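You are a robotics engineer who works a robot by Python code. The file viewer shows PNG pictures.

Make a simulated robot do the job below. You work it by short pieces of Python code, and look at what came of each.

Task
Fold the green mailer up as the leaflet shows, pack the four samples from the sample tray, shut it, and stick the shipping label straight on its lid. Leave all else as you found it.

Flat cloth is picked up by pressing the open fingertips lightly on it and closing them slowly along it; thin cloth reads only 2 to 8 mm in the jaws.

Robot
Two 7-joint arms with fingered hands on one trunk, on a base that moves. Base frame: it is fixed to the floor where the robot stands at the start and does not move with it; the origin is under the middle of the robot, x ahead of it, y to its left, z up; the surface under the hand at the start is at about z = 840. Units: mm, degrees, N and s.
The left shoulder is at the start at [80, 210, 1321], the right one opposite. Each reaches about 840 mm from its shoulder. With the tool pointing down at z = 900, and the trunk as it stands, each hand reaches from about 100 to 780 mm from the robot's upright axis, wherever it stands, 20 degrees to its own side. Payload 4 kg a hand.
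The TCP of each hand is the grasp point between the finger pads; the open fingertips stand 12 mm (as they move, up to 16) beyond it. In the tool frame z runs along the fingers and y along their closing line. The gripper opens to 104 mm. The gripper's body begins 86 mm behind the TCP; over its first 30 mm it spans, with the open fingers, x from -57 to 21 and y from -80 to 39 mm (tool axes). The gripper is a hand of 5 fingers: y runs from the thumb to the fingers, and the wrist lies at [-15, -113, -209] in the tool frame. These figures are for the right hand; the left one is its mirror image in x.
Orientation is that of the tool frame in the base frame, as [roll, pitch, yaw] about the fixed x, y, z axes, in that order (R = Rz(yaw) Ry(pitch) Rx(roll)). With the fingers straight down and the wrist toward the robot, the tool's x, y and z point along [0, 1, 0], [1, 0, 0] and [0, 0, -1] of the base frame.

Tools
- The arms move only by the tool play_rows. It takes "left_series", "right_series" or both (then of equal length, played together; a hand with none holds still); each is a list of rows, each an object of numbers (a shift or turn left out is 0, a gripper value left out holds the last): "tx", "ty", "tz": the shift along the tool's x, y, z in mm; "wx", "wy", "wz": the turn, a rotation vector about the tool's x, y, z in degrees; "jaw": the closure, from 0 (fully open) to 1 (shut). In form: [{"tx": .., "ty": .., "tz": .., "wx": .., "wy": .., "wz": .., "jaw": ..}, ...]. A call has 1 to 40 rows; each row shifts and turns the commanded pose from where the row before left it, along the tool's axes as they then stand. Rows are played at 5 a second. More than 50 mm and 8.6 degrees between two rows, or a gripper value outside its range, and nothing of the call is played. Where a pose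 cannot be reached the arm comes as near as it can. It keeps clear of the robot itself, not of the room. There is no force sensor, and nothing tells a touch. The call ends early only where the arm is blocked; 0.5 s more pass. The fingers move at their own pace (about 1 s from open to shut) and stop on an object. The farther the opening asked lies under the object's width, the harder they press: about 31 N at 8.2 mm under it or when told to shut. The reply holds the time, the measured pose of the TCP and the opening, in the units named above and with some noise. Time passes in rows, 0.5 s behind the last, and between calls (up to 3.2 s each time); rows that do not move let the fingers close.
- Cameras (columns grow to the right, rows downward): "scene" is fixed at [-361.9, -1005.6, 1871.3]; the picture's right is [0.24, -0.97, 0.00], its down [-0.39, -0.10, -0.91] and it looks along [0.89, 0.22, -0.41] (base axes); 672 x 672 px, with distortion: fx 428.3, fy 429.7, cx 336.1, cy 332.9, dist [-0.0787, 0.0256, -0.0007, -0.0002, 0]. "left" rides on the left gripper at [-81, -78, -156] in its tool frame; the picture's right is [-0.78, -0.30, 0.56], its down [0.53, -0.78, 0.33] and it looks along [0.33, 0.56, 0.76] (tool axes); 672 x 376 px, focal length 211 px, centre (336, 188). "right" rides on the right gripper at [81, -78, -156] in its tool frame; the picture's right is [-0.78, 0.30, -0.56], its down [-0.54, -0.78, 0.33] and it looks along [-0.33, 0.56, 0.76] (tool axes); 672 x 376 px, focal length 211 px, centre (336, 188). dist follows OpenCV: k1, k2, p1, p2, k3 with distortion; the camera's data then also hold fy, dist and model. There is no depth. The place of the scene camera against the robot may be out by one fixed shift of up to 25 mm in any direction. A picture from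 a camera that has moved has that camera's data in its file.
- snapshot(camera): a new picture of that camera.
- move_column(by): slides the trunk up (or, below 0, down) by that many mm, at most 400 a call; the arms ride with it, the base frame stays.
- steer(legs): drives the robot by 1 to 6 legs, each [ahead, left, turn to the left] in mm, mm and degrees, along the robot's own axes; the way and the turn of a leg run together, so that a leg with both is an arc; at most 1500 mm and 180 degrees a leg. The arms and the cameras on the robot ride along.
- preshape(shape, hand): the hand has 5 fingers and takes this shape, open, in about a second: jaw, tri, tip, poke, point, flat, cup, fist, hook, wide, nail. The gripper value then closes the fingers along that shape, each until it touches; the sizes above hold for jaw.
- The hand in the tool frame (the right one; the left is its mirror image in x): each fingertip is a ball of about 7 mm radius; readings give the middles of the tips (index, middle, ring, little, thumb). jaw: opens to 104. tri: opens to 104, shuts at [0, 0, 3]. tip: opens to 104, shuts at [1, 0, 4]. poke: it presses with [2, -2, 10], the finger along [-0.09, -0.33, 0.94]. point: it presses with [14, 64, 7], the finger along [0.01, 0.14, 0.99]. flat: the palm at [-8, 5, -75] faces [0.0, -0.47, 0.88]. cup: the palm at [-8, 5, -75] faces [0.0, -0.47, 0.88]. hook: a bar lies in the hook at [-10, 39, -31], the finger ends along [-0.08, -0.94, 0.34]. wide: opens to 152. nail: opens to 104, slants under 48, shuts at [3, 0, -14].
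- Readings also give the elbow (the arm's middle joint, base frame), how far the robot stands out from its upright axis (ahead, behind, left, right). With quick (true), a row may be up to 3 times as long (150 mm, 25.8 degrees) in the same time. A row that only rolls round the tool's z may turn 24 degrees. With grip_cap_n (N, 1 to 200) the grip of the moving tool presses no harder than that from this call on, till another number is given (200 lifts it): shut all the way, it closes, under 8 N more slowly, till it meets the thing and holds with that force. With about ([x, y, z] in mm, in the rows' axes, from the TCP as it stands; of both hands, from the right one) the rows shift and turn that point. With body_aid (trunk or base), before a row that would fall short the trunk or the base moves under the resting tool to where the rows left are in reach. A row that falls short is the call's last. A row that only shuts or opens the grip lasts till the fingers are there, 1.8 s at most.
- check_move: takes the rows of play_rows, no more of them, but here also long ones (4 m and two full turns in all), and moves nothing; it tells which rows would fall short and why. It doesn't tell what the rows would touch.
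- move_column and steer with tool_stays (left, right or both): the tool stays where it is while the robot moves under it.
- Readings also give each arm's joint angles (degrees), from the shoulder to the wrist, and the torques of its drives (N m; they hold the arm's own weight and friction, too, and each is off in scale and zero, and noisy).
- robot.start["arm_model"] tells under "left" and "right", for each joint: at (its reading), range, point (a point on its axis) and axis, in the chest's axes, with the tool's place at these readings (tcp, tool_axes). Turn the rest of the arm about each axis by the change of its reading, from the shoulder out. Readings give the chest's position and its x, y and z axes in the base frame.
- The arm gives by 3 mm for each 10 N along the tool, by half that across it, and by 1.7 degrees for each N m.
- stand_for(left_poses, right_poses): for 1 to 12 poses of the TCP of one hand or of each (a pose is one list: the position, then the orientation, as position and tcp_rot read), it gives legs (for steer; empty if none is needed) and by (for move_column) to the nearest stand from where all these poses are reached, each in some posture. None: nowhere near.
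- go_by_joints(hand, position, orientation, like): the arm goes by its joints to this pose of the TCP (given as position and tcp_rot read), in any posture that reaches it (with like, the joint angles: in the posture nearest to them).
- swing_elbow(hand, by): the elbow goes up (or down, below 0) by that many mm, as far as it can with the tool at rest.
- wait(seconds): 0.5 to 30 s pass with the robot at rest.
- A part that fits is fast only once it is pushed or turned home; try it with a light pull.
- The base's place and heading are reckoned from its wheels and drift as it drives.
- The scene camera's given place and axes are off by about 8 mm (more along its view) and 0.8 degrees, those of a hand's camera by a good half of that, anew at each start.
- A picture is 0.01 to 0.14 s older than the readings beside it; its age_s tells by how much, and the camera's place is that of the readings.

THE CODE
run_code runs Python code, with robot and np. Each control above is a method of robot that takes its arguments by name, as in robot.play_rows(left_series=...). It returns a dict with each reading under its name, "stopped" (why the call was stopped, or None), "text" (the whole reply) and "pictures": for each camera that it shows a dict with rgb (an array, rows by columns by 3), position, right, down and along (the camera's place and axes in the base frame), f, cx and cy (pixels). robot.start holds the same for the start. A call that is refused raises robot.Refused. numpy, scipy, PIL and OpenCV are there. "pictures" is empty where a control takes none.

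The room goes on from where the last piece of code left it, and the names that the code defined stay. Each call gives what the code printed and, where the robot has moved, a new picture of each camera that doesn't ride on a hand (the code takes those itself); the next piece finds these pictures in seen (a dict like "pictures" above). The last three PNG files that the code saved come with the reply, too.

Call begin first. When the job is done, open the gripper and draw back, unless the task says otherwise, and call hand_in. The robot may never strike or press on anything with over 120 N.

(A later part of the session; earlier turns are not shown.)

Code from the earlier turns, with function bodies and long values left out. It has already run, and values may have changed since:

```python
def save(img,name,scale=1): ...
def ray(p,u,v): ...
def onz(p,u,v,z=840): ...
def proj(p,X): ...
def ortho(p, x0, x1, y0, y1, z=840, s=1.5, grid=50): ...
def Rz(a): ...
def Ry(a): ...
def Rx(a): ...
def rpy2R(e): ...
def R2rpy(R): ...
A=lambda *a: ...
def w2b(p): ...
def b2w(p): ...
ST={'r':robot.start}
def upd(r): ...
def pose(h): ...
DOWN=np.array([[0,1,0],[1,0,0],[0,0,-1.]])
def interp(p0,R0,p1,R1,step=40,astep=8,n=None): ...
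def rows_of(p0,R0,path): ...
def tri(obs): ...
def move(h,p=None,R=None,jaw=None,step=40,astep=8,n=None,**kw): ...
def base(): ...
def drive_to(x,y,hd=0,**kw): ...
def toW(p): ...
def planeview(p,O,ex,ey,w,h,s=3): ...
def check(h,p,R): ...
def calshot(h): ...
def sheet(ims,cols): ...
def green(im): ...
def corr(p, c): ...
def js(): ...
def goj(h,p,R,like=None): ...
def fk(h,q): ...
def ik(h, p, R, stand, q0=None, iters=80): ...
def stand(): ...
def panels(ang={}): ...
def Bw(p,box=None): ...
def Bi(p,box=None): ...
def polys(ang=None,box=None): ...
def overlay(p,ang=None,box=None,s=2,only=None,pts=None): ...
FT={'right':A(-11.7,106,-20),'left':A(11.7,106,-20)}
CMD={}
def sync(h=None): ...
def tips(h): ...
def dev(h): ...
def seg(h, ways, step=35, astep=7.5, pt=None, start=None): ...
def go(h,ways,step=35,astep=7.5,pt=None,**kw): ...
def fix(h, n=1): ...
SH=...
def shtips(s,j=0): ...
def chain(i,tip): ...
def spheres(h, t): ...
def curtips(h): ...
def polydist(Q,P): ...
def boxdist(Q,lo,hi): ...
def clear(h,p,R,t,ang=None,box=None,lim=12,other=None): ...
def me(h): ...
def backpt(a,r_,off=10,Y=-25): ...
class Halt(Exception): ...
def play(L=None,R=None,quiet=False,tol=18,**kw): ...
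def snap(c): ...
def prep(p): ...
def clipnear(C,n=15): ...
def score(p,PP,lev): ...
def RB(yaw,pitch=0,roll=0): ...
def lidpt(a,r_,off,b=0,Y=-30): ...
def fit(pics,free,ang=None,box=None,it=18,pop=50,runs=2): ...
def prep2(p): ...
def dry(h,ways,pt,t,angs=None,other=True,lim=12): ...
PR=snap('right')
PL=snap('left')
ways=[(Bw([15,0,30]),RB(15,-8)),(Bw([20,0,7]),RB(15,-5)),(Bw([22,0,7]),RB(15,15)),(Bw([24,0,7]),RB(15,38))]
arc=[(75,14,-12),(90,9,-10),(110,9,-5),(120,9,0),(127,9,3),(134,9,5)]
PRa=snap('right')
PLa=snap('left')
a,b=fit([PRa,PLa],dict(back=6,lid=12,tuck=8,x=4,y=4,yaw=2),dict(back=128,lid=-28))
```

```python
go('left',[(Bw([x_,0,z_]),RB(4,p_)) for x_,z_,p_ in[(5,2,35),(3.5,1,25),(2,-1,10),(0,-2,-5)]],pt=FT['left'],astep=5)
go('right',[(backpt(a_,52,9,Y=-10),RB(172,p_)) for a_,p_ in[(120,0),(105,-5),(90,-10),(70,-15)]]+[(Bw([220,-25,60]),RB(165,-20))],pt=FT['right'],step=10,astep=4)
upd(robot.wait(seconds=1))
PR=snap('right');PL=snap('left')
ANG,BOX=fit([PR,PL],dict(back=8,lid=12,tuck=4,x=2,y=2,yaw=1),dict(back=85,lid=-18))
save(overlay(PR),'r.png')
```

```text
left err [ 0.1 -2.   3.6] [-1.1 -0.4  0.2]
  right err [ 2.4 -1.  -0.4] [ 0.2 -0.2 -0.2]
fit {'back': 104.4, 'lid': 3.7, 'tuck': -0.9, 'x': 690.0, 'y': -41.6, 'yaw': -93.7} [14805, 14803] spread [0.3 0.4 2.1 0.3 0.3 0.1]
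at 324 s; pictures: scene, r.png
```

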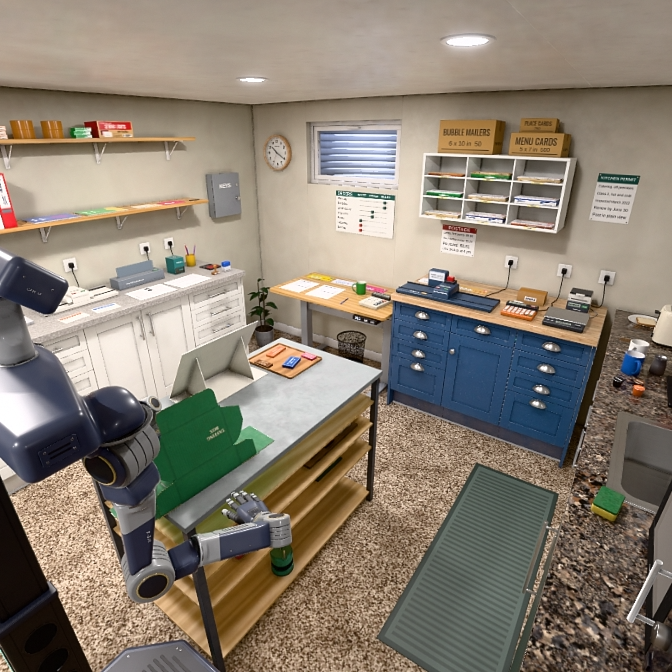

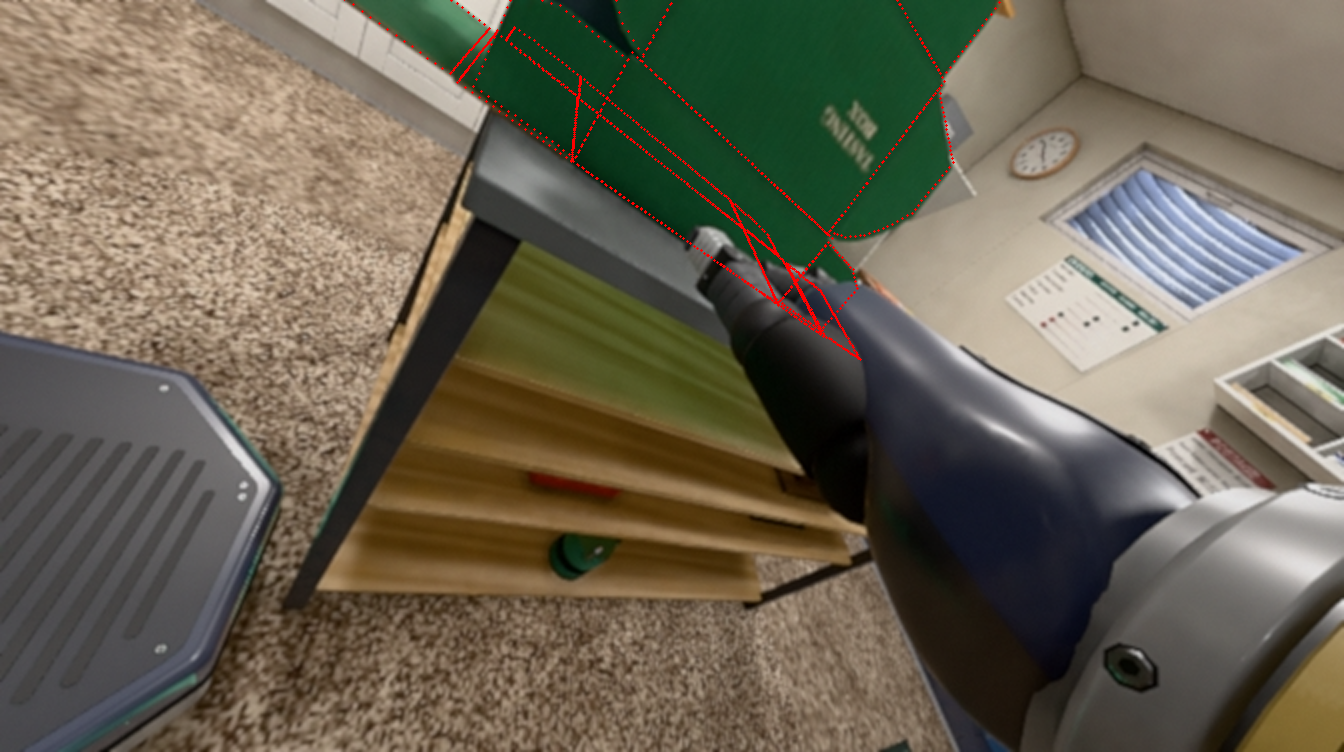

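```python
def boxat(x,y,yaw): return dict(x=x,y=y,yaw=yaw,z=BOX['z'])
def dragways(b1,pts,yaws0,yaws1,z,n=12,pitch=8):
    b0=dict(BOX); W={'left':[],'right':[]}; bs=[]
    for s in np.linspace(0,1,n+1):
        b={k:b0[k]+s*(b1[k]-b0[k]) for k in b0}; bs.append(b)
        for h in W:
            W[h].append((Bw([*pts[h],z],b),Rz(b['yaw']+yaws0[h]+s*(yaws1[h]-yaws0[h]))@Ry(pitch)@DOWN))
    return W,bs
def dry2(W,bs,idx,t=None,pt=None):
    q={h:ST['r'][h+'_joint angles'] for h in W}; t=t or {h:shtips('flat') for h in W}; pt=pt or FT
    for i in idx:
        P={h:(W[h][i][0]-W[h][i][1]@pt[h],W[h][i][1],t[h]) for h in W}
        for h in W:
            q[h],e,m,el=ik(h,*P[h][:2],stand(),q[h]); oh='left' if h=='right' else 'right'
            c=clear(h,*P[h],ANG,bs[i],other=P[oh],lim=20); c={k:v for k,v in c.items() if v[0]!='middle2'}
            print(i,h,c,'ik',round(e),round(m),el.round(),'wrist',(P[h][0]+P[h][1]@A(0,-113,-209)).round())
pts={'left':(-45,95),'right':(-45,-95)}
W,bs=dragways(boxat(690,-80,-20),pts,dict(left=35,right=110),dict(left=-5,right=40),8)
dry2(W,bs,[0,4,8,12])
```

```text
0 left {'front': ('ring2', 10), 'sideL': ('ring2', 8), 'earFL': ('ring2', 14)} ik 0 45 [ 396.  118. 1104.] wrist [ 679.  154. 1067.]
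0 right {'front': ('index2', 10), 'sideR': ('index2', 6), 'earFR': ('index2', 13), 'dustR': ('palm', 18)} ik 251 0 [ 283. -127. 1263.] wrist [ 412.  -33. 1067.]
4 left {'front': ('ring2', 13), 'sideL': ('ring2', 6), 'earFL': ('ring2', 16)} ik 0 42 [ 350.   73. 1078.] wrist [ 625.  154. 1067.]
4 right {'front': ('index2', 6), 'sideR': ('index2', 11), 'earFR': ('index2', 13)} ik 0 35 [ 181. -303. 1113.] wrist [ 400.  -92. 1067.]
8 left {'front': ('ring2', 16), 'sideL': ('ring2', 5), 'earFL': ('ring2', 19)} ik 0 42 [ 302.   16. 1068.] wrist [ 564.  135. 1067.]
8 right {'front': ('index2', 6), 'sideR': ('ring2', 7)} ik 0 52 [ 248. -421. 1072.] wrist [ 407. -154. 1067.]
12 left {'front': ('index2', 15), 'sideL': ('ring2', 5)} ik 0 49 [ 231.   -6. 1076.] wrist [ 503.   95. 1067.]
12 right {'front': ('index2', 7), 'sideR': ('ring2', 5)} ik 0 53 [ 220. -431. 1079.] wrist [ 432. -208. 1067.]
at 324 s; pictures: none, as the robot has not moved
```

```python
Rl=RB(15,-15)
go('left',[(Bw([-20,0,40]),RB(10,-10)),(Bw([-15,0,185]),Rl),(Bw([30,0,190]),Rl)],pt=FT['left'],step=25)
go('left',[(Bw([70,0,197]),Rl),(Bw([100,0,196]),Rl)],pt=FT['left'],step=8)
PRa=snap('right');PLa=snap('left')
a,b=fit([PRa,PLa],dict(back=8,lid=8,x=6,y=10,yaw=3),dict(back=85,lid=-5))
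go('left',[(Bw([60,0,196]),Rl),(Bw([-10,0,185]),Rl)],pt=FT['left'],step=10)
PR=snap('right');PL=snap('left')
ANG,BOX=fit([PR,PL],dict(back=6,lid=6,x=3,y=3,yaw=2),dict(back=90,lid=2),b)
save(overlay(PL),'l.png')
```

```text
left err [-0.1  0.2 -1.4] [ 0.3 -0.4 -0.2]
  left err [ 0.1  0.5 -0.5] [ 0.3 -0.4 -0.2]
fit {'back': 84.5, 'lid': -5.7, 'x': 688.7, 'y': -46.2, 'yaw': -95.0} [14745, 14744] spread [0.1 0.1 0.5 0.1 0. ]
  left err [ 1.6 -1.4  2.4] [ 0.2 -0.4 -0.3]
fit {'back': 88.4, 'lid': -1.2, 'x': 687.8, 'y': -46.5, 'yaw': -94.6} [11888, 11887] spread [0.3 0.3 0.3 0.4 0.2]
at 332 s; pictures: scene, l.png
```

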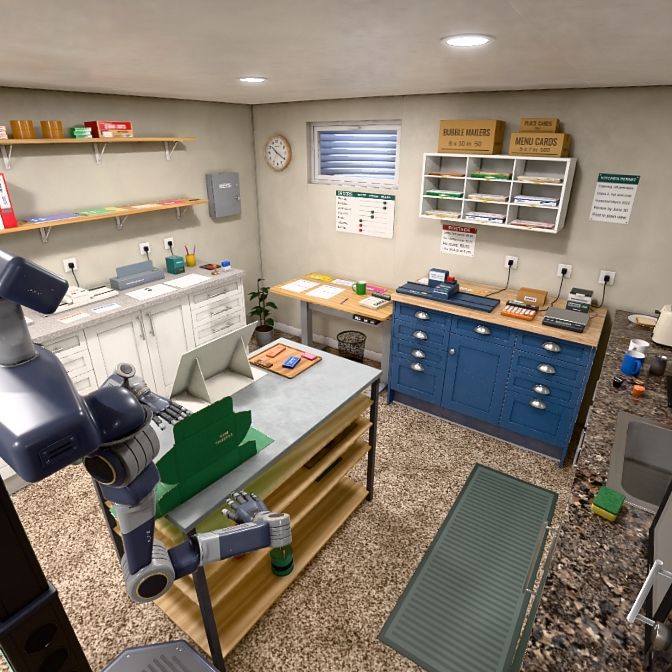

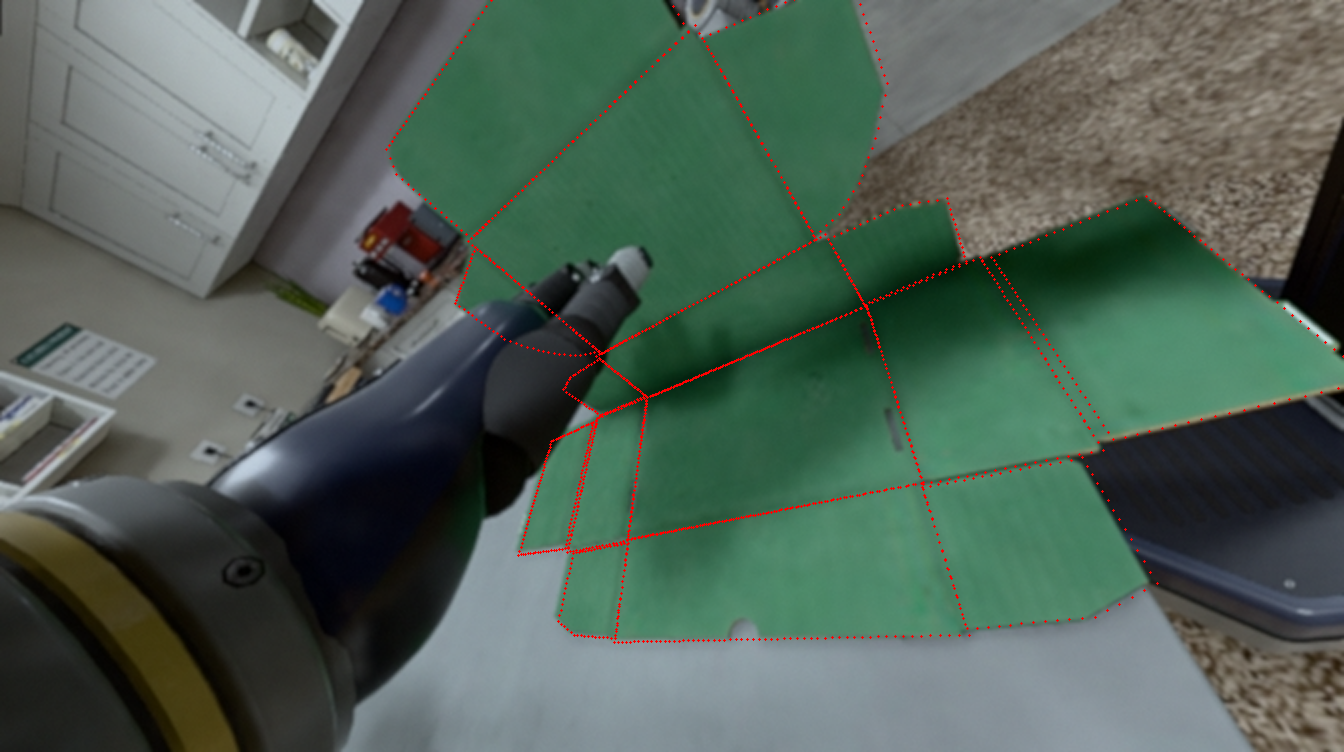

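```python
go('left',[(Bw([-70,60,140]),RB(50,-5))],pt=FT['left'])
upd(robot.preshape(shape='wide',hand='left')); upd(robot.wait(seconds=.5)); t=curtips('left'); print(t); SH['wide']=t.tolist()
Rw=RB(80,0); ptw=A(0,0,float(t[[1,4],2].mean()))
ways=[(Bw([-45,0,70]),Rw),(Bw([-45,0,20]),Rw)]
dry('left',ways,ptw,t,lim=20)
```

```text
left err [0.6 2.1 0.1] [-0.1 -0.1  0.1]
[[  6.8  83.5 -14.9]
 [-11.2  83.2 -12.5]
 [-27.2  83.9 -17.4]
 [-44.7  76.3 -34.6]
 [ -0.  -83.6 -15. ]]
0  {} ik 0 55 elb [ 288.   14. 1068.]
1  {'base': ('middle2', 11), 'front': ('thumb2', 19), 'TABLE': ('middle2', 13)} ik 0 64 elb [ 286.   12. 1068.]
at 335 s; pictures: scene
```

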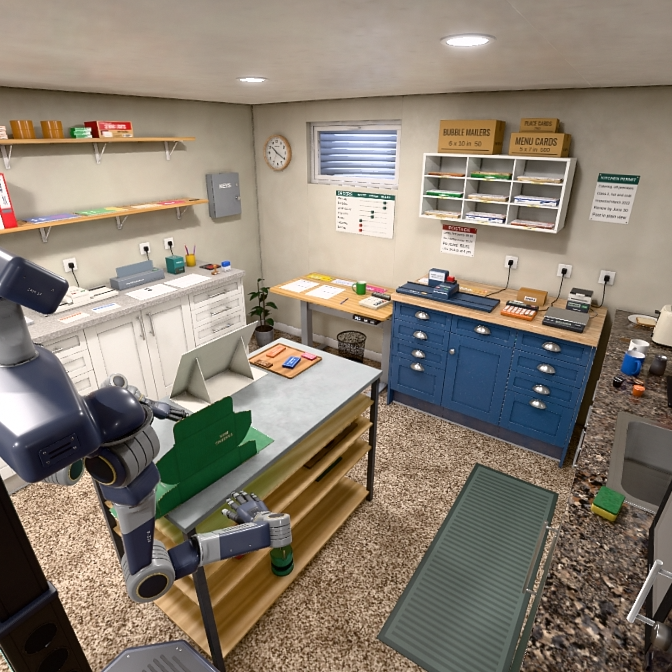

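```python
go('right',[(A(700,-370,1020),Rz(50)@Ry(-5)@DOWN)],pt=FT['right'])
Rw=RB(55,0.5)
go('left',[(Bw([-15,0,70]),Rw),(Bw([-15,0,20]),Rw)],pt=ptw); fix('left')
go('left',[(Bw([-15,0,3]),Rw)],pt=ptw,step=8); print(Bi(tips('left')))
def carry(h,b1,n=None,step=12):
    # move hand h rigidly with the box from BOX to b1
    p,R=CMD[h]; pl=Bi(p); Rl=Rz(-BOX['yaw'])@R; b0=dict(BOX)
    n=n or int(max(abs(b1['yaw']-b0['yaw'])/3.5,np.hypot(b1['x']-b0['x'],b1['y']-b0['y'])/step))+1
    out=[]
    for s in np.linspace(0,1,n+1)[1:]:
        b={k:b0[k]+s*(b1[k]-b0[k]) for k in b0}; out.append((Bw(pl,b),Rz(b['yaw'])@Rl))
    return out
b1=boxat(690,-80,-60); play(L=carry('left',b1))
PR=snap('right')
ANG,BOX=fit([PR],dict(x=8,y=8,yaw=12),box=boxat(690,-80,-66))
save(overlay(PR),'r.png')
```

```text
right err [ 2.4 -0.7 -2.5] [ 0.5 -0.  -0.6]
  left err [ 0.4 -0.9 -0.6] [-0.  -0.4  0.1]
  left fixed (array([-0.2,  0.7, -0.4]), array([ 0.4, -0. ,  0.1]))
  left err [-1.2  1.6  4.3] [ 0.  -0.9  0. ]
[[ 37.   63.    8.7]
 [ 22.7  74.1   7.9]
 [  9.4  82.8  11.6]
 [ -9.2  86.4  28.9]
 [-64.4 -70.    8.3]]
  left err [ 1.4 -1.4  5. ] [ 0.3 -0.9 -0.8]
fit {'x': 691.9, 'y': -80.7, 'yaw': -87.3} [2072, 2072] spread [0.6 1.7 0.6]
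at 342 s; pictures: scene, r.png
```

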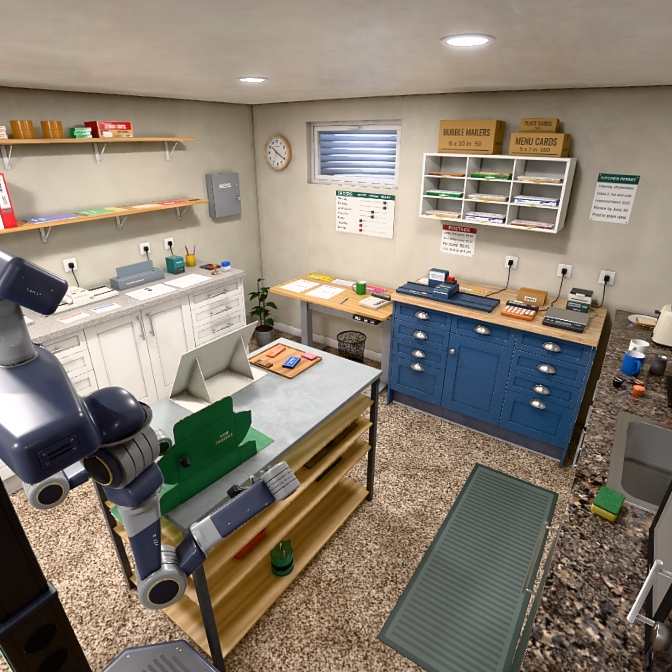

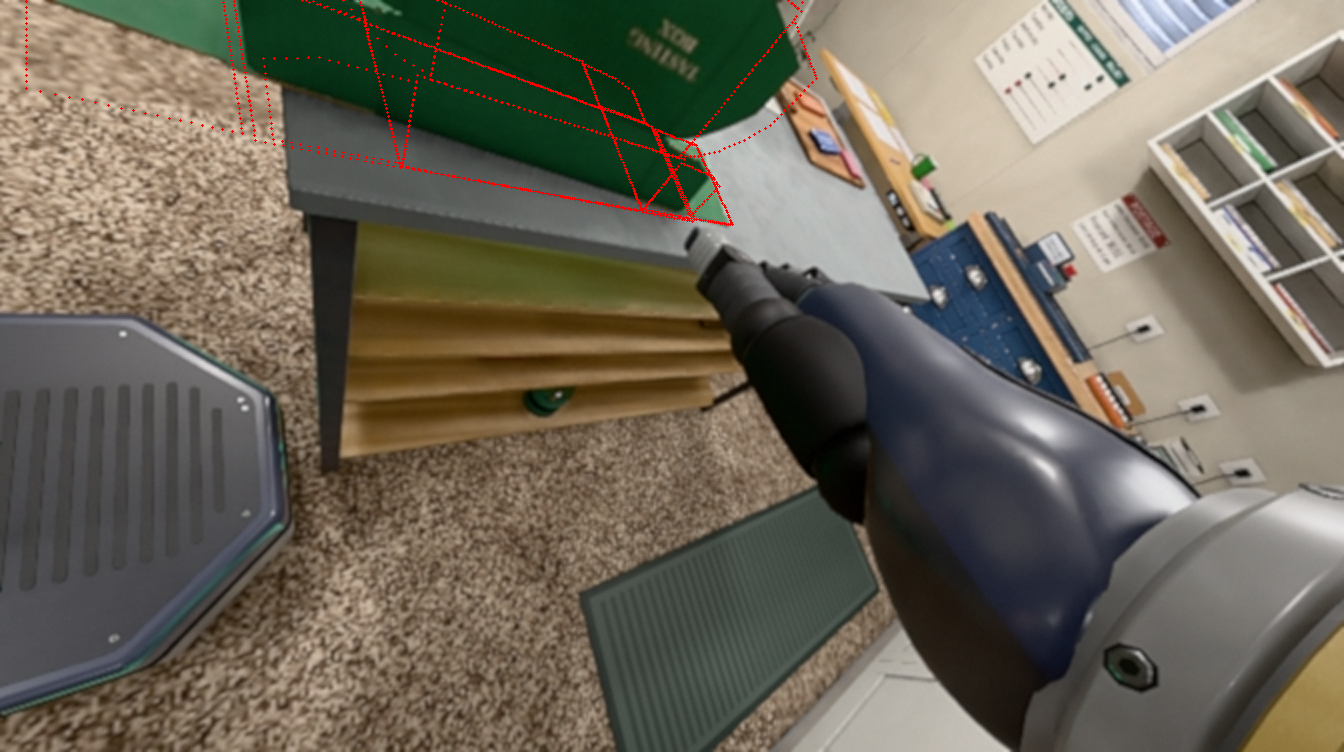

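```python
PL=snap('left'); save(PL['rgb'],'la.png',1.5)
p,R=CMD['left']
go('left',[(p+A(0,0,15),R),(p+A(0,40,40),Rz(-35)@R),(p+A(-30,110,140),Rz(-35)@R)],step=20)
PR=snap('right');PL=snap('left')
ANG,BOX=fit([PR,PL],dict(x=12,y=12,yaw=6,back=4,lid=4),box=boxat(690,-55,-97))
save(overlay(PL),'l.png')
```

```text
left err [-1.1  0.1  1.3] [ 0.2 -0.1 -0.2]
fit {'x': 689.5, 'y': -46.1, 'yaw': -94.8, 'back': 90.0, 'lid': 0.4} [13603, 13603] spread [1.2 0.2 0.1 0.1 0. ]
at 345 s; pictures: scene, la.png, l.png
```

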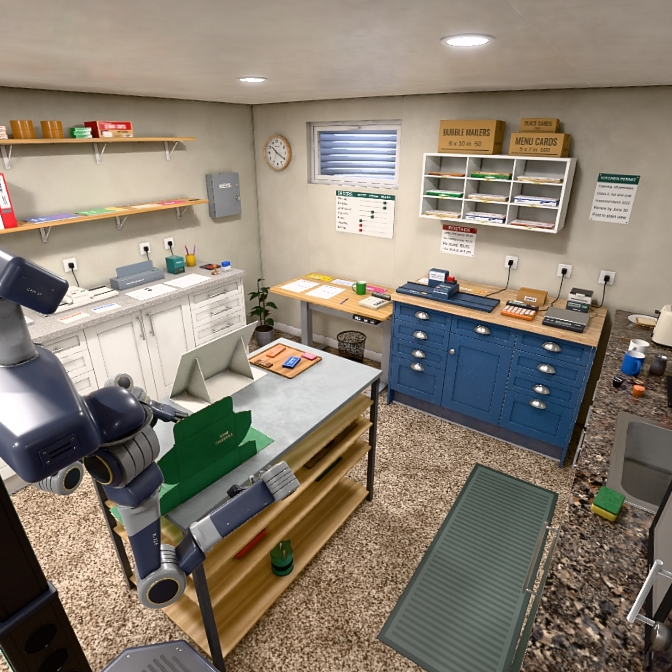

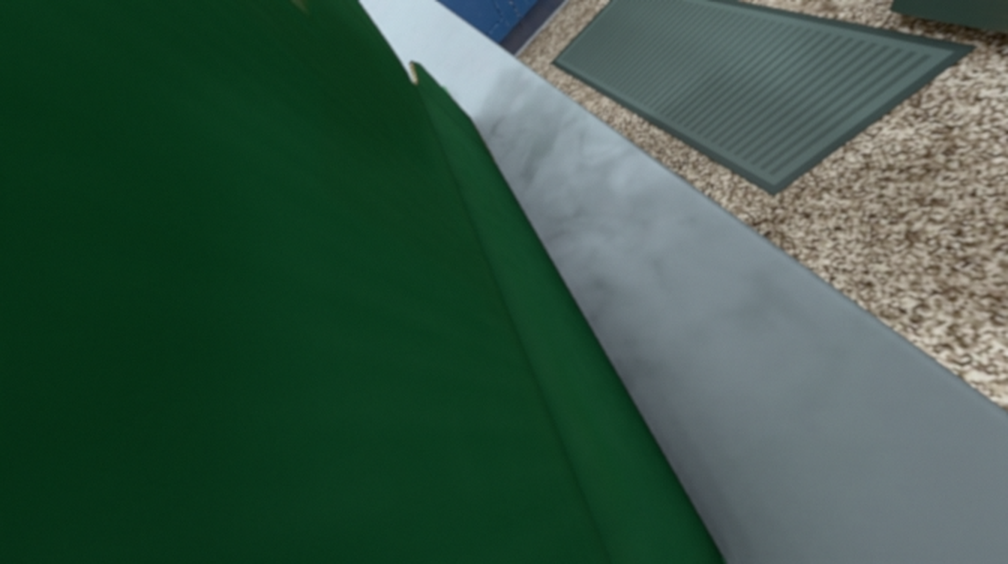

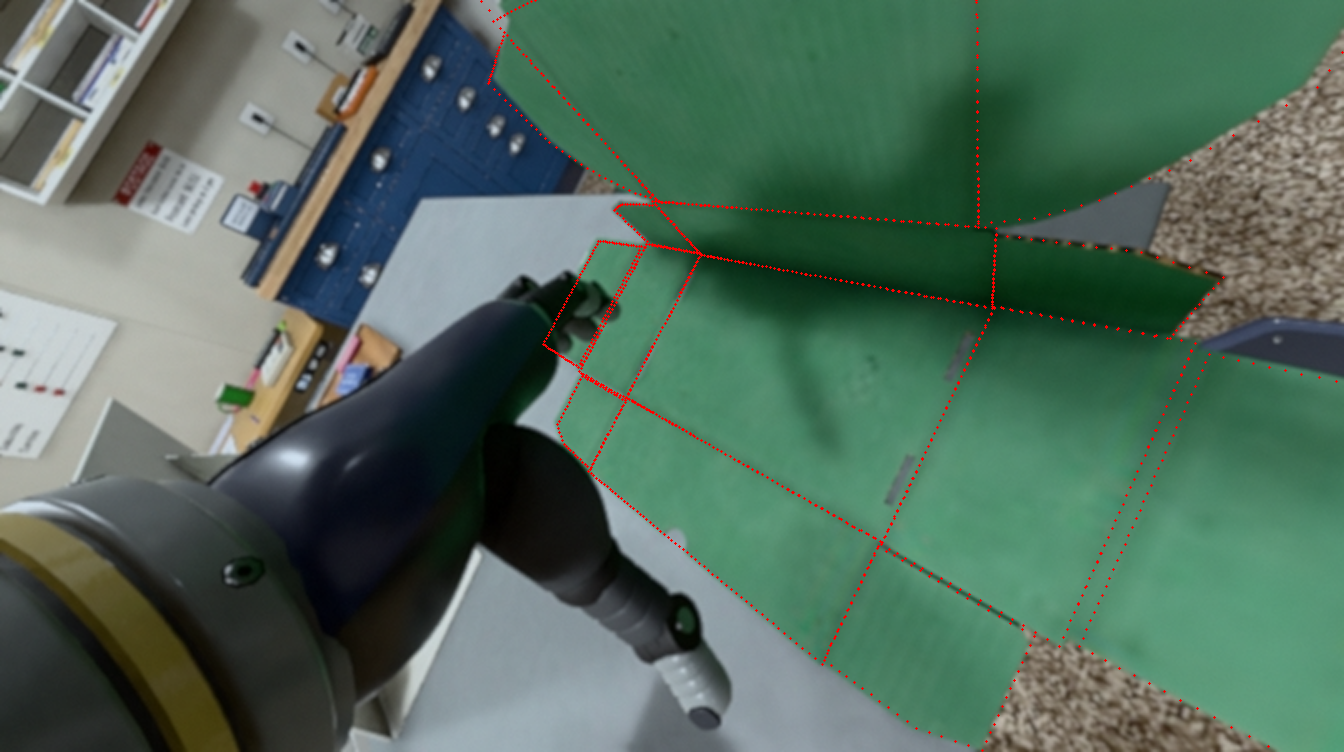

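```python
for st_ in[(222,-198,0,1460),(170,-198,0,1460),(150,-150,0,1460)]:
  print(st_); q=ST['r']['left_joint angles']
  for x,y,ph in[(689,-46,-95),(685,-75,-60),(675,-80,-30),(665,-80,0),(655,-75,20),(645,-70,44)]:
    b=boxat(x,y,ph); R=Rz(ph)@DOWN; q,e,m,el=ik('left',Bw([76,0,277],b),R,st_,q); print('  ',ph,round(e),round(m),q.round(),el.round())
```

```text
(222, -198, 0, 1460)
   -95 0 35 [ 38.  52. -72.  81.  81. -80. -61.] [ 472.  169. 1271.]
   -60 0 45 [ 35.  44. -67.  88.  56. -70. -25.] [ 454.  144. 1239.]
   -30 0 41 [ 32.  34. -59.  94.  29. -74.   3.] [ 426.  111. 1206.]
   0 0 33 [ 15.  23. -36.  98.  -0. -82.  22.] [ 394.   50. 1177.]
   20 0 28 [-10.  18.  -6. 100. -19. -87.  32.] [ 371.    1. 1168.]
   44 0 24 [-47.  20.  36. 101. -41. -91.  43.] [ 351.  -60. 1173.]
(170, -198, 0, 1460)
   -95 0 33 [ 28.  55. -64.  67.  82. -82. -68.] [ 451.  141. 1281.]
   -60 0 46 [ 27.  49. -59.  74.  60. -69. -31.] [ 435.  126. 1255.]
   -30 0 47 [ 26.  43. -56.  81.  34. -68.   2.] [ 415.  114. 1233.]
   0 0 37 [ 18.  34. -43.  86.   7. -78.  27.] [ 391.   72. 1203.]
   20 0 31 [ -4.  26. -12.  89. -16. -84.  34.] [ 364.    8. 1183.]
   44 0 32 [-47.  32.  44.  90. -47. -83.  39.] [ 337. -103. 1197.]
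(150, -150, 0, 1460)
   -95 0 35 [ 17.  56. -57.  59.  79. -80. -67.] [ 455.  148. 1285.]
   -60 0 48 [ 16.  51. -54.  66.  57. -67. -29.] [ 441.  136. 1263.]
   -30 0 49 [ 16.  46. -53.  74.  32. -66.   6.] [ 424.  131. 1244.]
   0 0 38 [  8.  39. -40.  78.   5. -77.  33.] [ 400.   98. 1217.]
   20 0 32 [-16.  32.  -5.  81. -20. -83.  38.] [ 363.   24. 1195.]
   44 0 35 [-52.  39.  49.  82. -56. -80.  43.] [ 327.  -92. 1221.]
at 345 s; pictures: none, as the robot has not moved
```

```python
upd(robot.preshape(shape='jaw',hand='left'))
upd(robot.move_column(by=90)); sync()
go('left',[(Bw([-80,20,330]),RB(25,-15))]); 
go('left',[(Bw([76,0,335]),RB(0,0),0.4)]); fix('left'); js()
PL=snap('left');PR=snap('right')
ANG,BOX=fit([PR,PL],dict(back=3,lid=3,tuck=3,x=2,y=2,yaw=1))
print(Bi(polys()['tuck']),ST['r']['left_grip_width'])
save(overlay(PL),'l.png')
```

```text
left err [0.7 0.2 2.3] [-0.2 -0.3 -0.2]
  left err [-2.4  1.1  1.6] [-0.2  0.  -0.1]
  left fixed (array([ 2. , -1.5,  0.1]), array([-0.2,  0. , -0.1]))
L [15.7, 39.5, -27.8, 86.4, 58.5, -107.3, -61.7] [ 473.5   69.4 1216.6] R [78.5, 8.7, -52.6, 103.9, 47.8, -93.5, -65.1] [ 296.3 -446.  1162.8] chest z 1459.2
fit {'back': 90.5, 'lid': -4.3, 'tuck': -2.7, 'x': 689.6, 'y': -46.8, 'yaw': -95.2} [8372, 8372] spread [0.  0.1 0.4 0.2 0.1 0. ]
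[[  85.6 -105.5  227.2]
 [  92.4 -105.5  286.8]
 [  93.7  -94.   298.7]
 [  93.7   94.   298.7]
 [  92.4  105.5  286.8]
 [  85.6  105.5  227.2]] 61.1
at 353 s; pictures: scene, l.png
```

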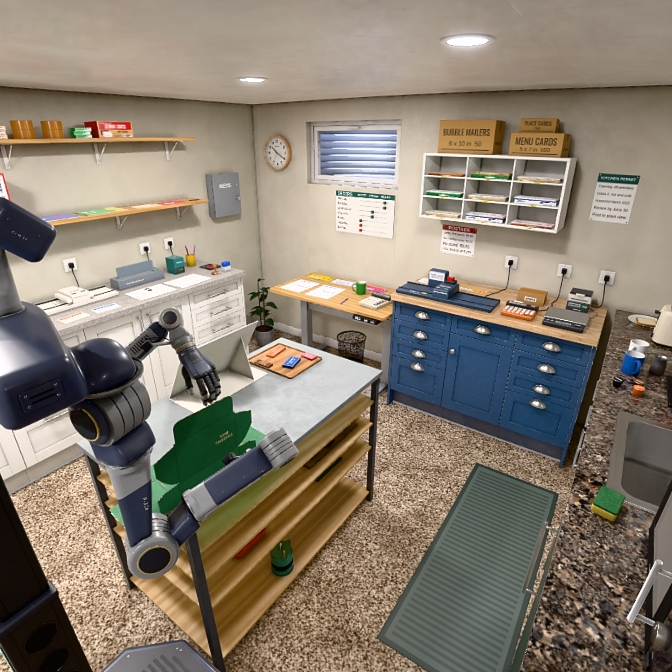

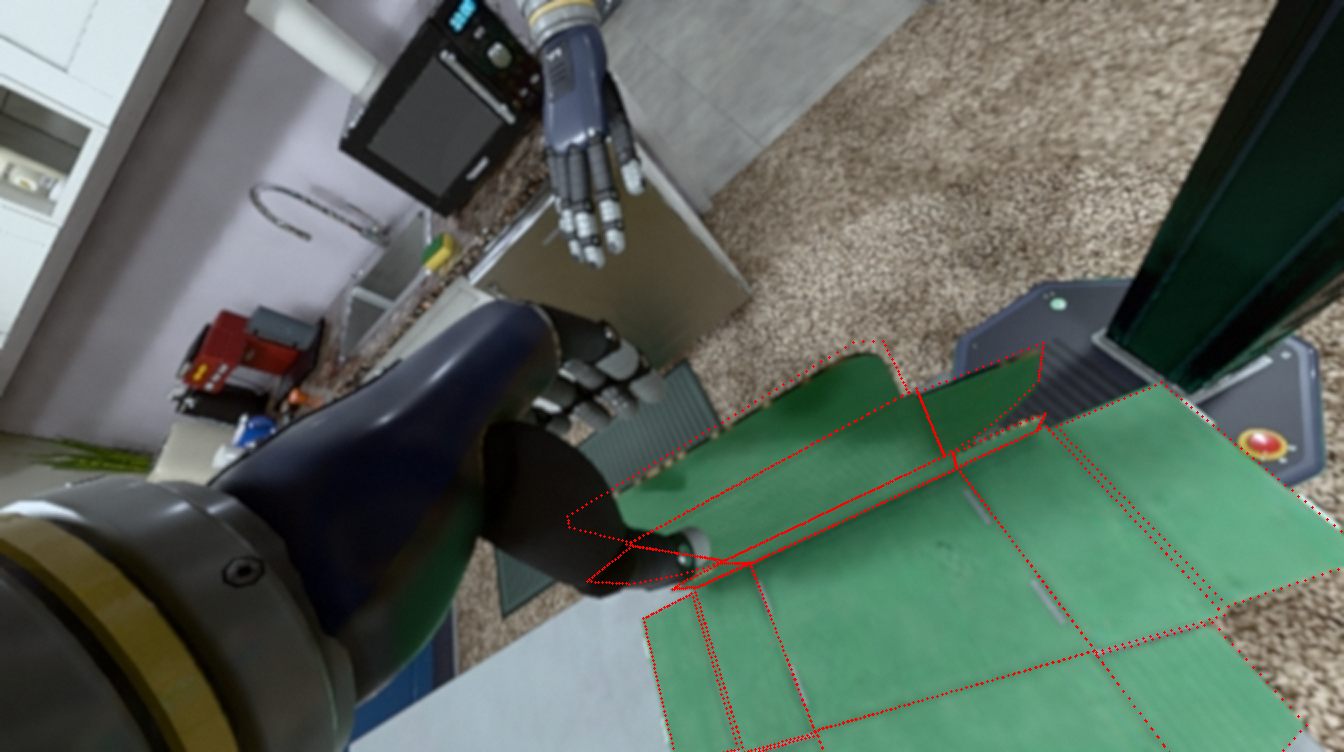

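```python
go('left',[(Bw([84,0,320]),None,0.4),(Bw([84,0,276]),None,0.4)],step=20)
play(L=[(*CMD['left'],0.7),(*CMD['left'],1)],grip_cap_n=15); print(ST['r']['left_grip_width'],curtips('left'))
go('left',[(Bw([78,0,280]),None)],step=5)
b1=boxat(685,-78,-50); play(L=carry('left',b1))
PL=snap('left');PR=snap('right')
ANG,BOX=fit([PR,PL],dict(back=5,lid=5,tuck=5,x=12,y=12,yaw=5),dict(back=90),b1)
save(overlay(PL),'l.png')
```

```text
left err [ 1.2 -3.  -1.4] [-0.2  0.  -0. ]
  left err [ 1.3 -3.2 -1.3] [-0.2  0.  -0.1]
0.0 [[  5.9   4.7   4.6]
 [-10.7   4.5   3.1]
 [-27.3   3.6  -0.4]
 [-43.1   2.4 -12.9]
 [ -0.   -8.2   2.6]]
  left err [ 2.  -1.8 -0.8] [-0.3  0.  -0.1]
  left err [ 0.3 -1.1 -0.5] [-0.2 -0.1 -0.3]
fit {'back': 93.4, 'lid': -4.6, 'tuck': -0.9, 'x': 682.7, 'y': -86.0, 'yaw': -44.3} [9375, 9372] spread [0.5 1.5 2.7 0.2 0.9 0.1]
at 361 s; pictures: scene, l.png
```

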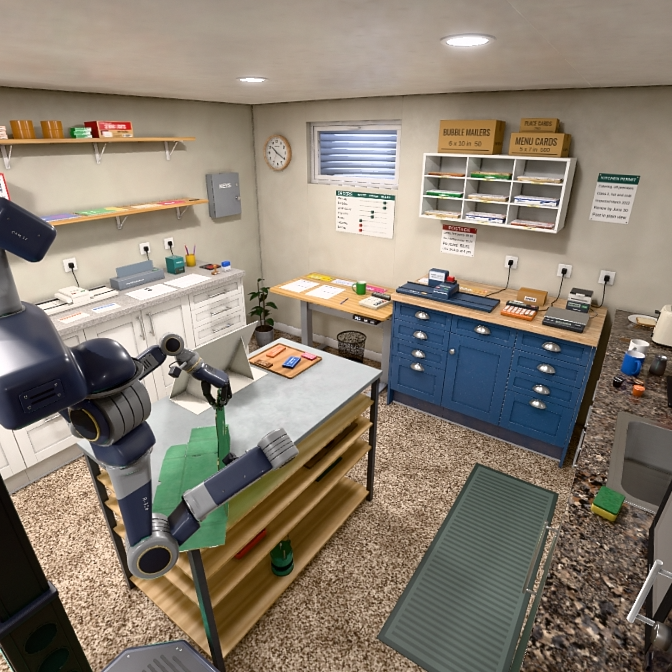

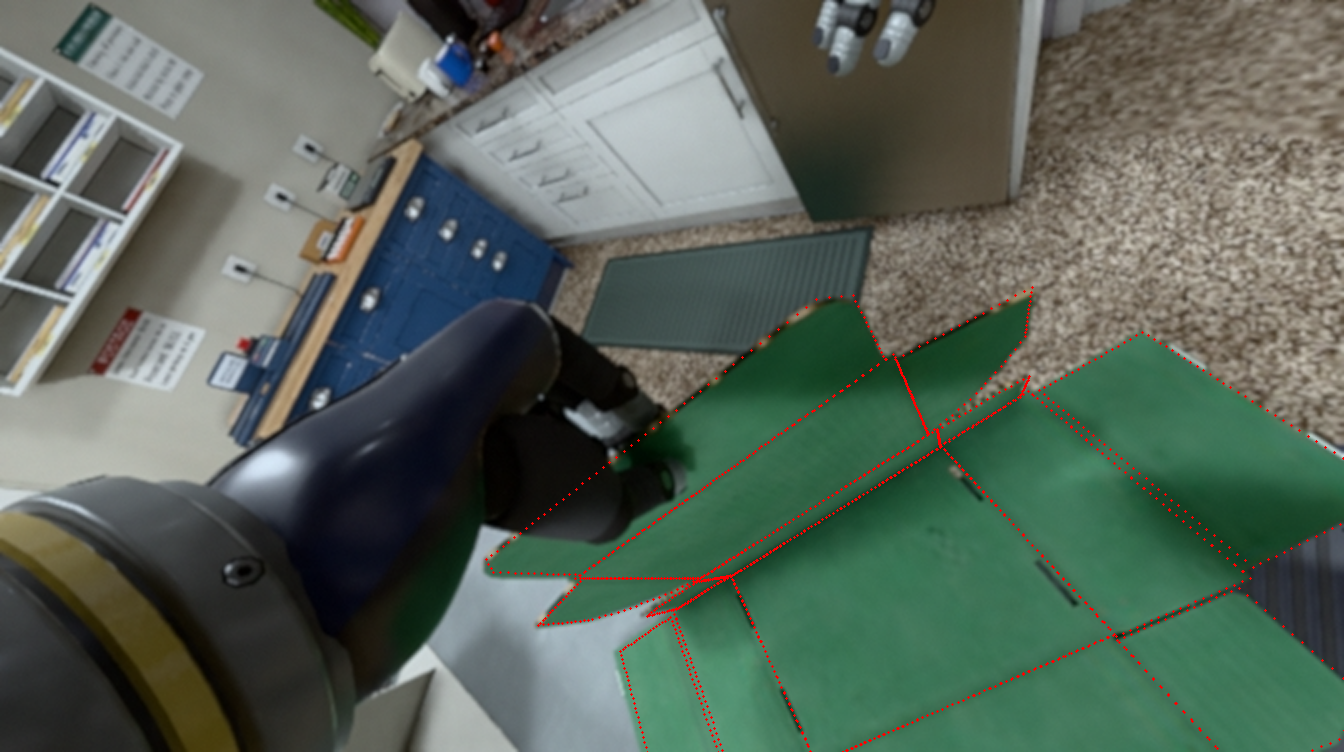

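```python
b1=boxat(660,-85,0); play(L=carry('left',b1))
PL=snap('left');PR=snap('right')
ANG,BOX=fit([PR,PL],dict(back=5,lid=5,x=12,y=12,yaw=4),box=b1,runs=1)
b1=boxat(638,-78,44); play(L=carry('left',b1))
PL=snap('left');PR=snap('right')
ANG,BOX=fit([PR,PL],dict(back=5,lid=5,tuck=4,x=12,y=12,yaw=4),box=b1)
save(overlay(PL),'l.png');save(overlay(PR),'r.png')
```

```text
left err [ 2.4 -0.4 -0.1] [ 0.3 -0.2  0.1]
fit {'back': 94.0, 'lid': -5.9, 'x': 658.5, 'y': -81.8, 'yaw': 0.7} [10189] spread [0. 0. 0. 0. 0.]
  left err [ 1.6 -0.6  0.4] [ 0.1 -0.1 -0.2]
fit {'back': 92.8, 'lid': -3.2, 'tuck': -4.4, 'x': 640.7, 'y': -78.9, 'yaw': 43.3} [10326, 10325] spread [0.4 0.9 3.1 0.3 1.1 0.1]
at 367 s; pictures: scene, l.png, r.png
```

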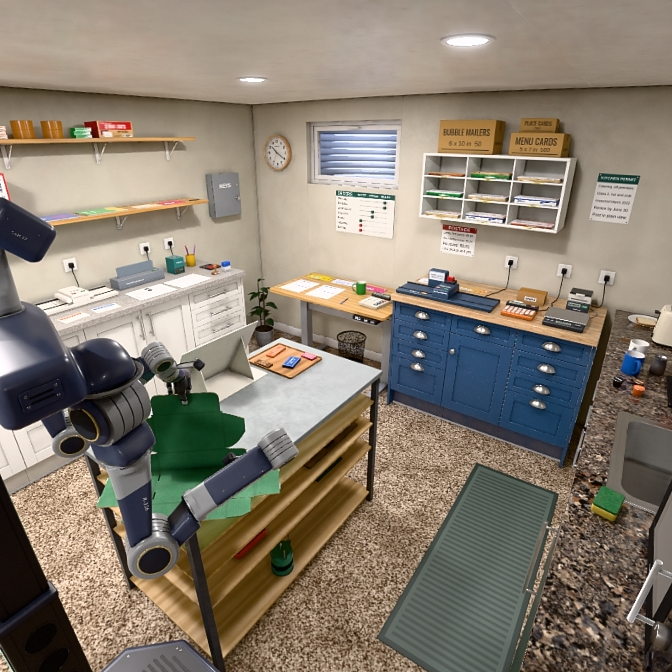

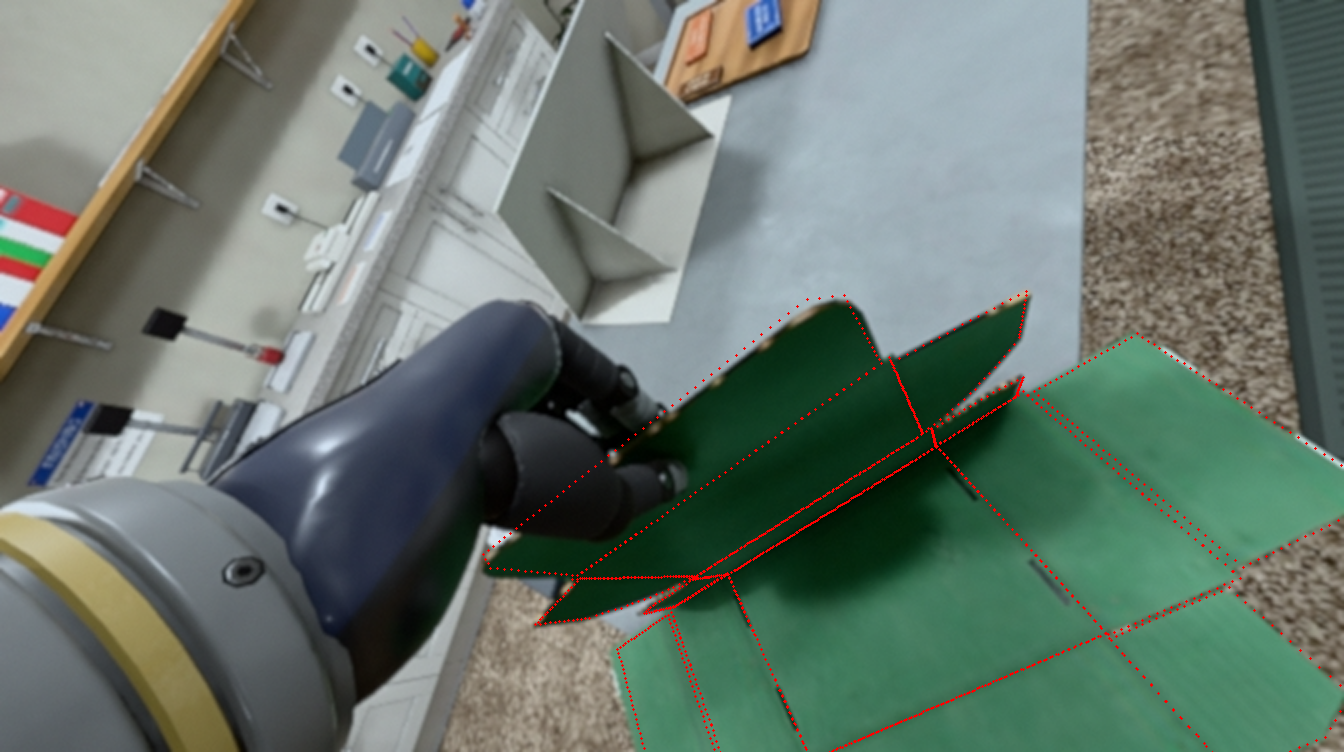

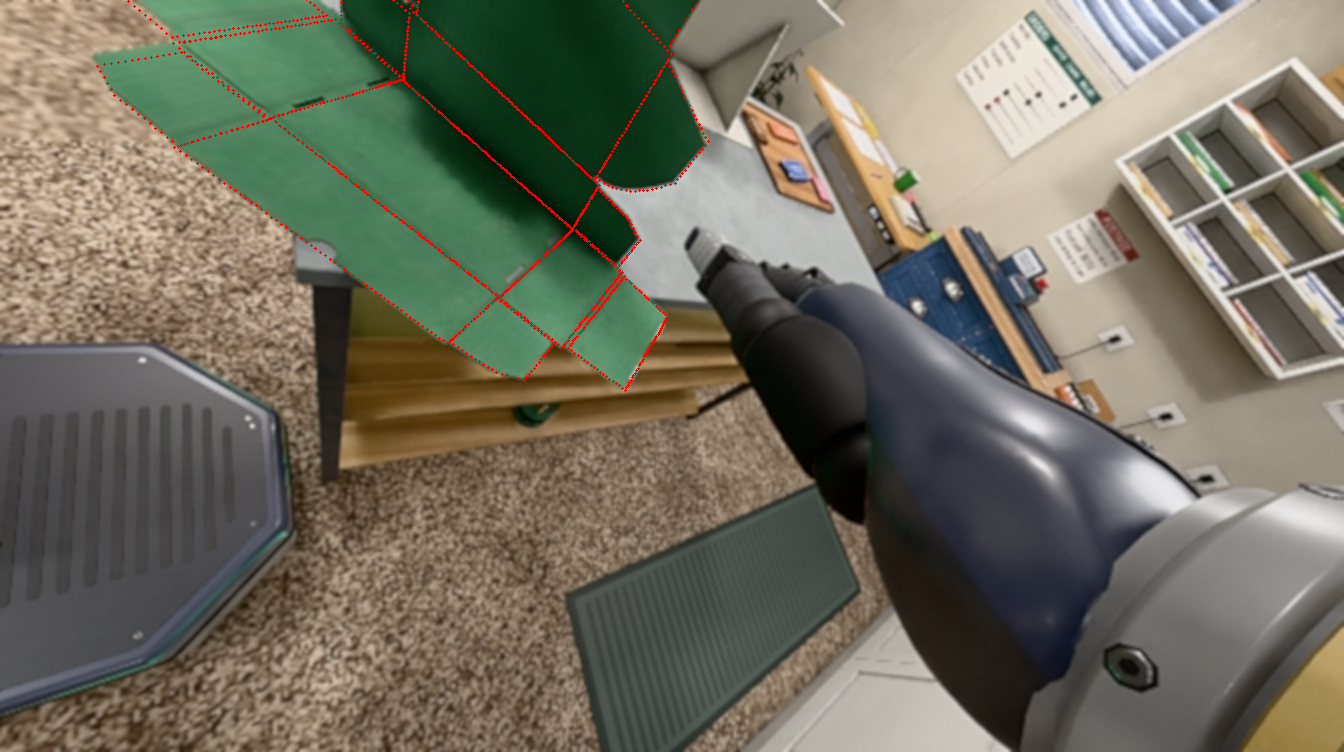

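```python
p,R=CMD['left']
go('left',[(p-A(0,0,3),R)]); play(L=[(*CMD['left'],0.7),(*CMD['left'],0.4)])
go('left',[(p+A(0,0,60),R,0.4),(A(560,40,1190),Rz(10)@DOWN,0.4)])
go('right',[(A(600,-420,1130),Rz(15)@DOWN)],pt=FT['right'])
def face(D,lat=0,dh=0):
    s=Bw([-D,lat,0]); drive_to(s[0],s[1],BOX['yaw']+dh); sync()
drive_to(170,-330,10)
face(590)
upd(robot.preshape(shape='flat',hand='left'))
upd(robot.move_column(by=-100)); sync()
go('left',[(Bw([-60,170,200]),RB(-20,-5))],pt=FT['left']); go('right',[(Bw([-60,-170,200]),RB(20,-5))],pt=FT['right'])
PL=snap('left');PR=snap('right')
ANG,BOX=fit([PR,PL],dict(back=4,lid=4,x=12,y=12,yaw=3)); js()
save(overlay(PL),'l.png');save(overlay(PR),'r.png')
```

```text
left err [ 1.8 -0.4 -0.6] [-0.   0.  -0.2]
  left err [ 1.8 -0.6 -0.4] [ 0.1  0.1 -0.2]
  left err [ 3.5 -1.2  1.8] [-0.  -0.5 -0.1]
  right err [1.  0.1 0.6] [0.1 0.1 0. ]
base [ 182.2 -333.     9.7]
base [ 253.3 -473.4   44. ]
  left err [-1.3  0.  -0.5] [-0.1 -0.1  0.1]
  right err [ 0.5  1.4 -0. ] [ 0.1  0.3 -0.4]
fit {'back': 92.4, 'lid': -3.1, 'x': 639.2, 'y': -80.5, 'yaw': 42.7} [10707, 10706] spread [0.3 0.1 0.2 0.  0.1]
L [23.7, -7.8, -5.7, 123.3, 24.4, -81.3, -35.2] [ 139.4 -320.4 1062.4] R [86.4, -29.1, -60.7, 125.4, 7.9, -83.5, -53.1] [ 332.6 -477.2 1101.7] chest z 1358.3
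at 383 s; pictures: scene, l.png, r.png
```

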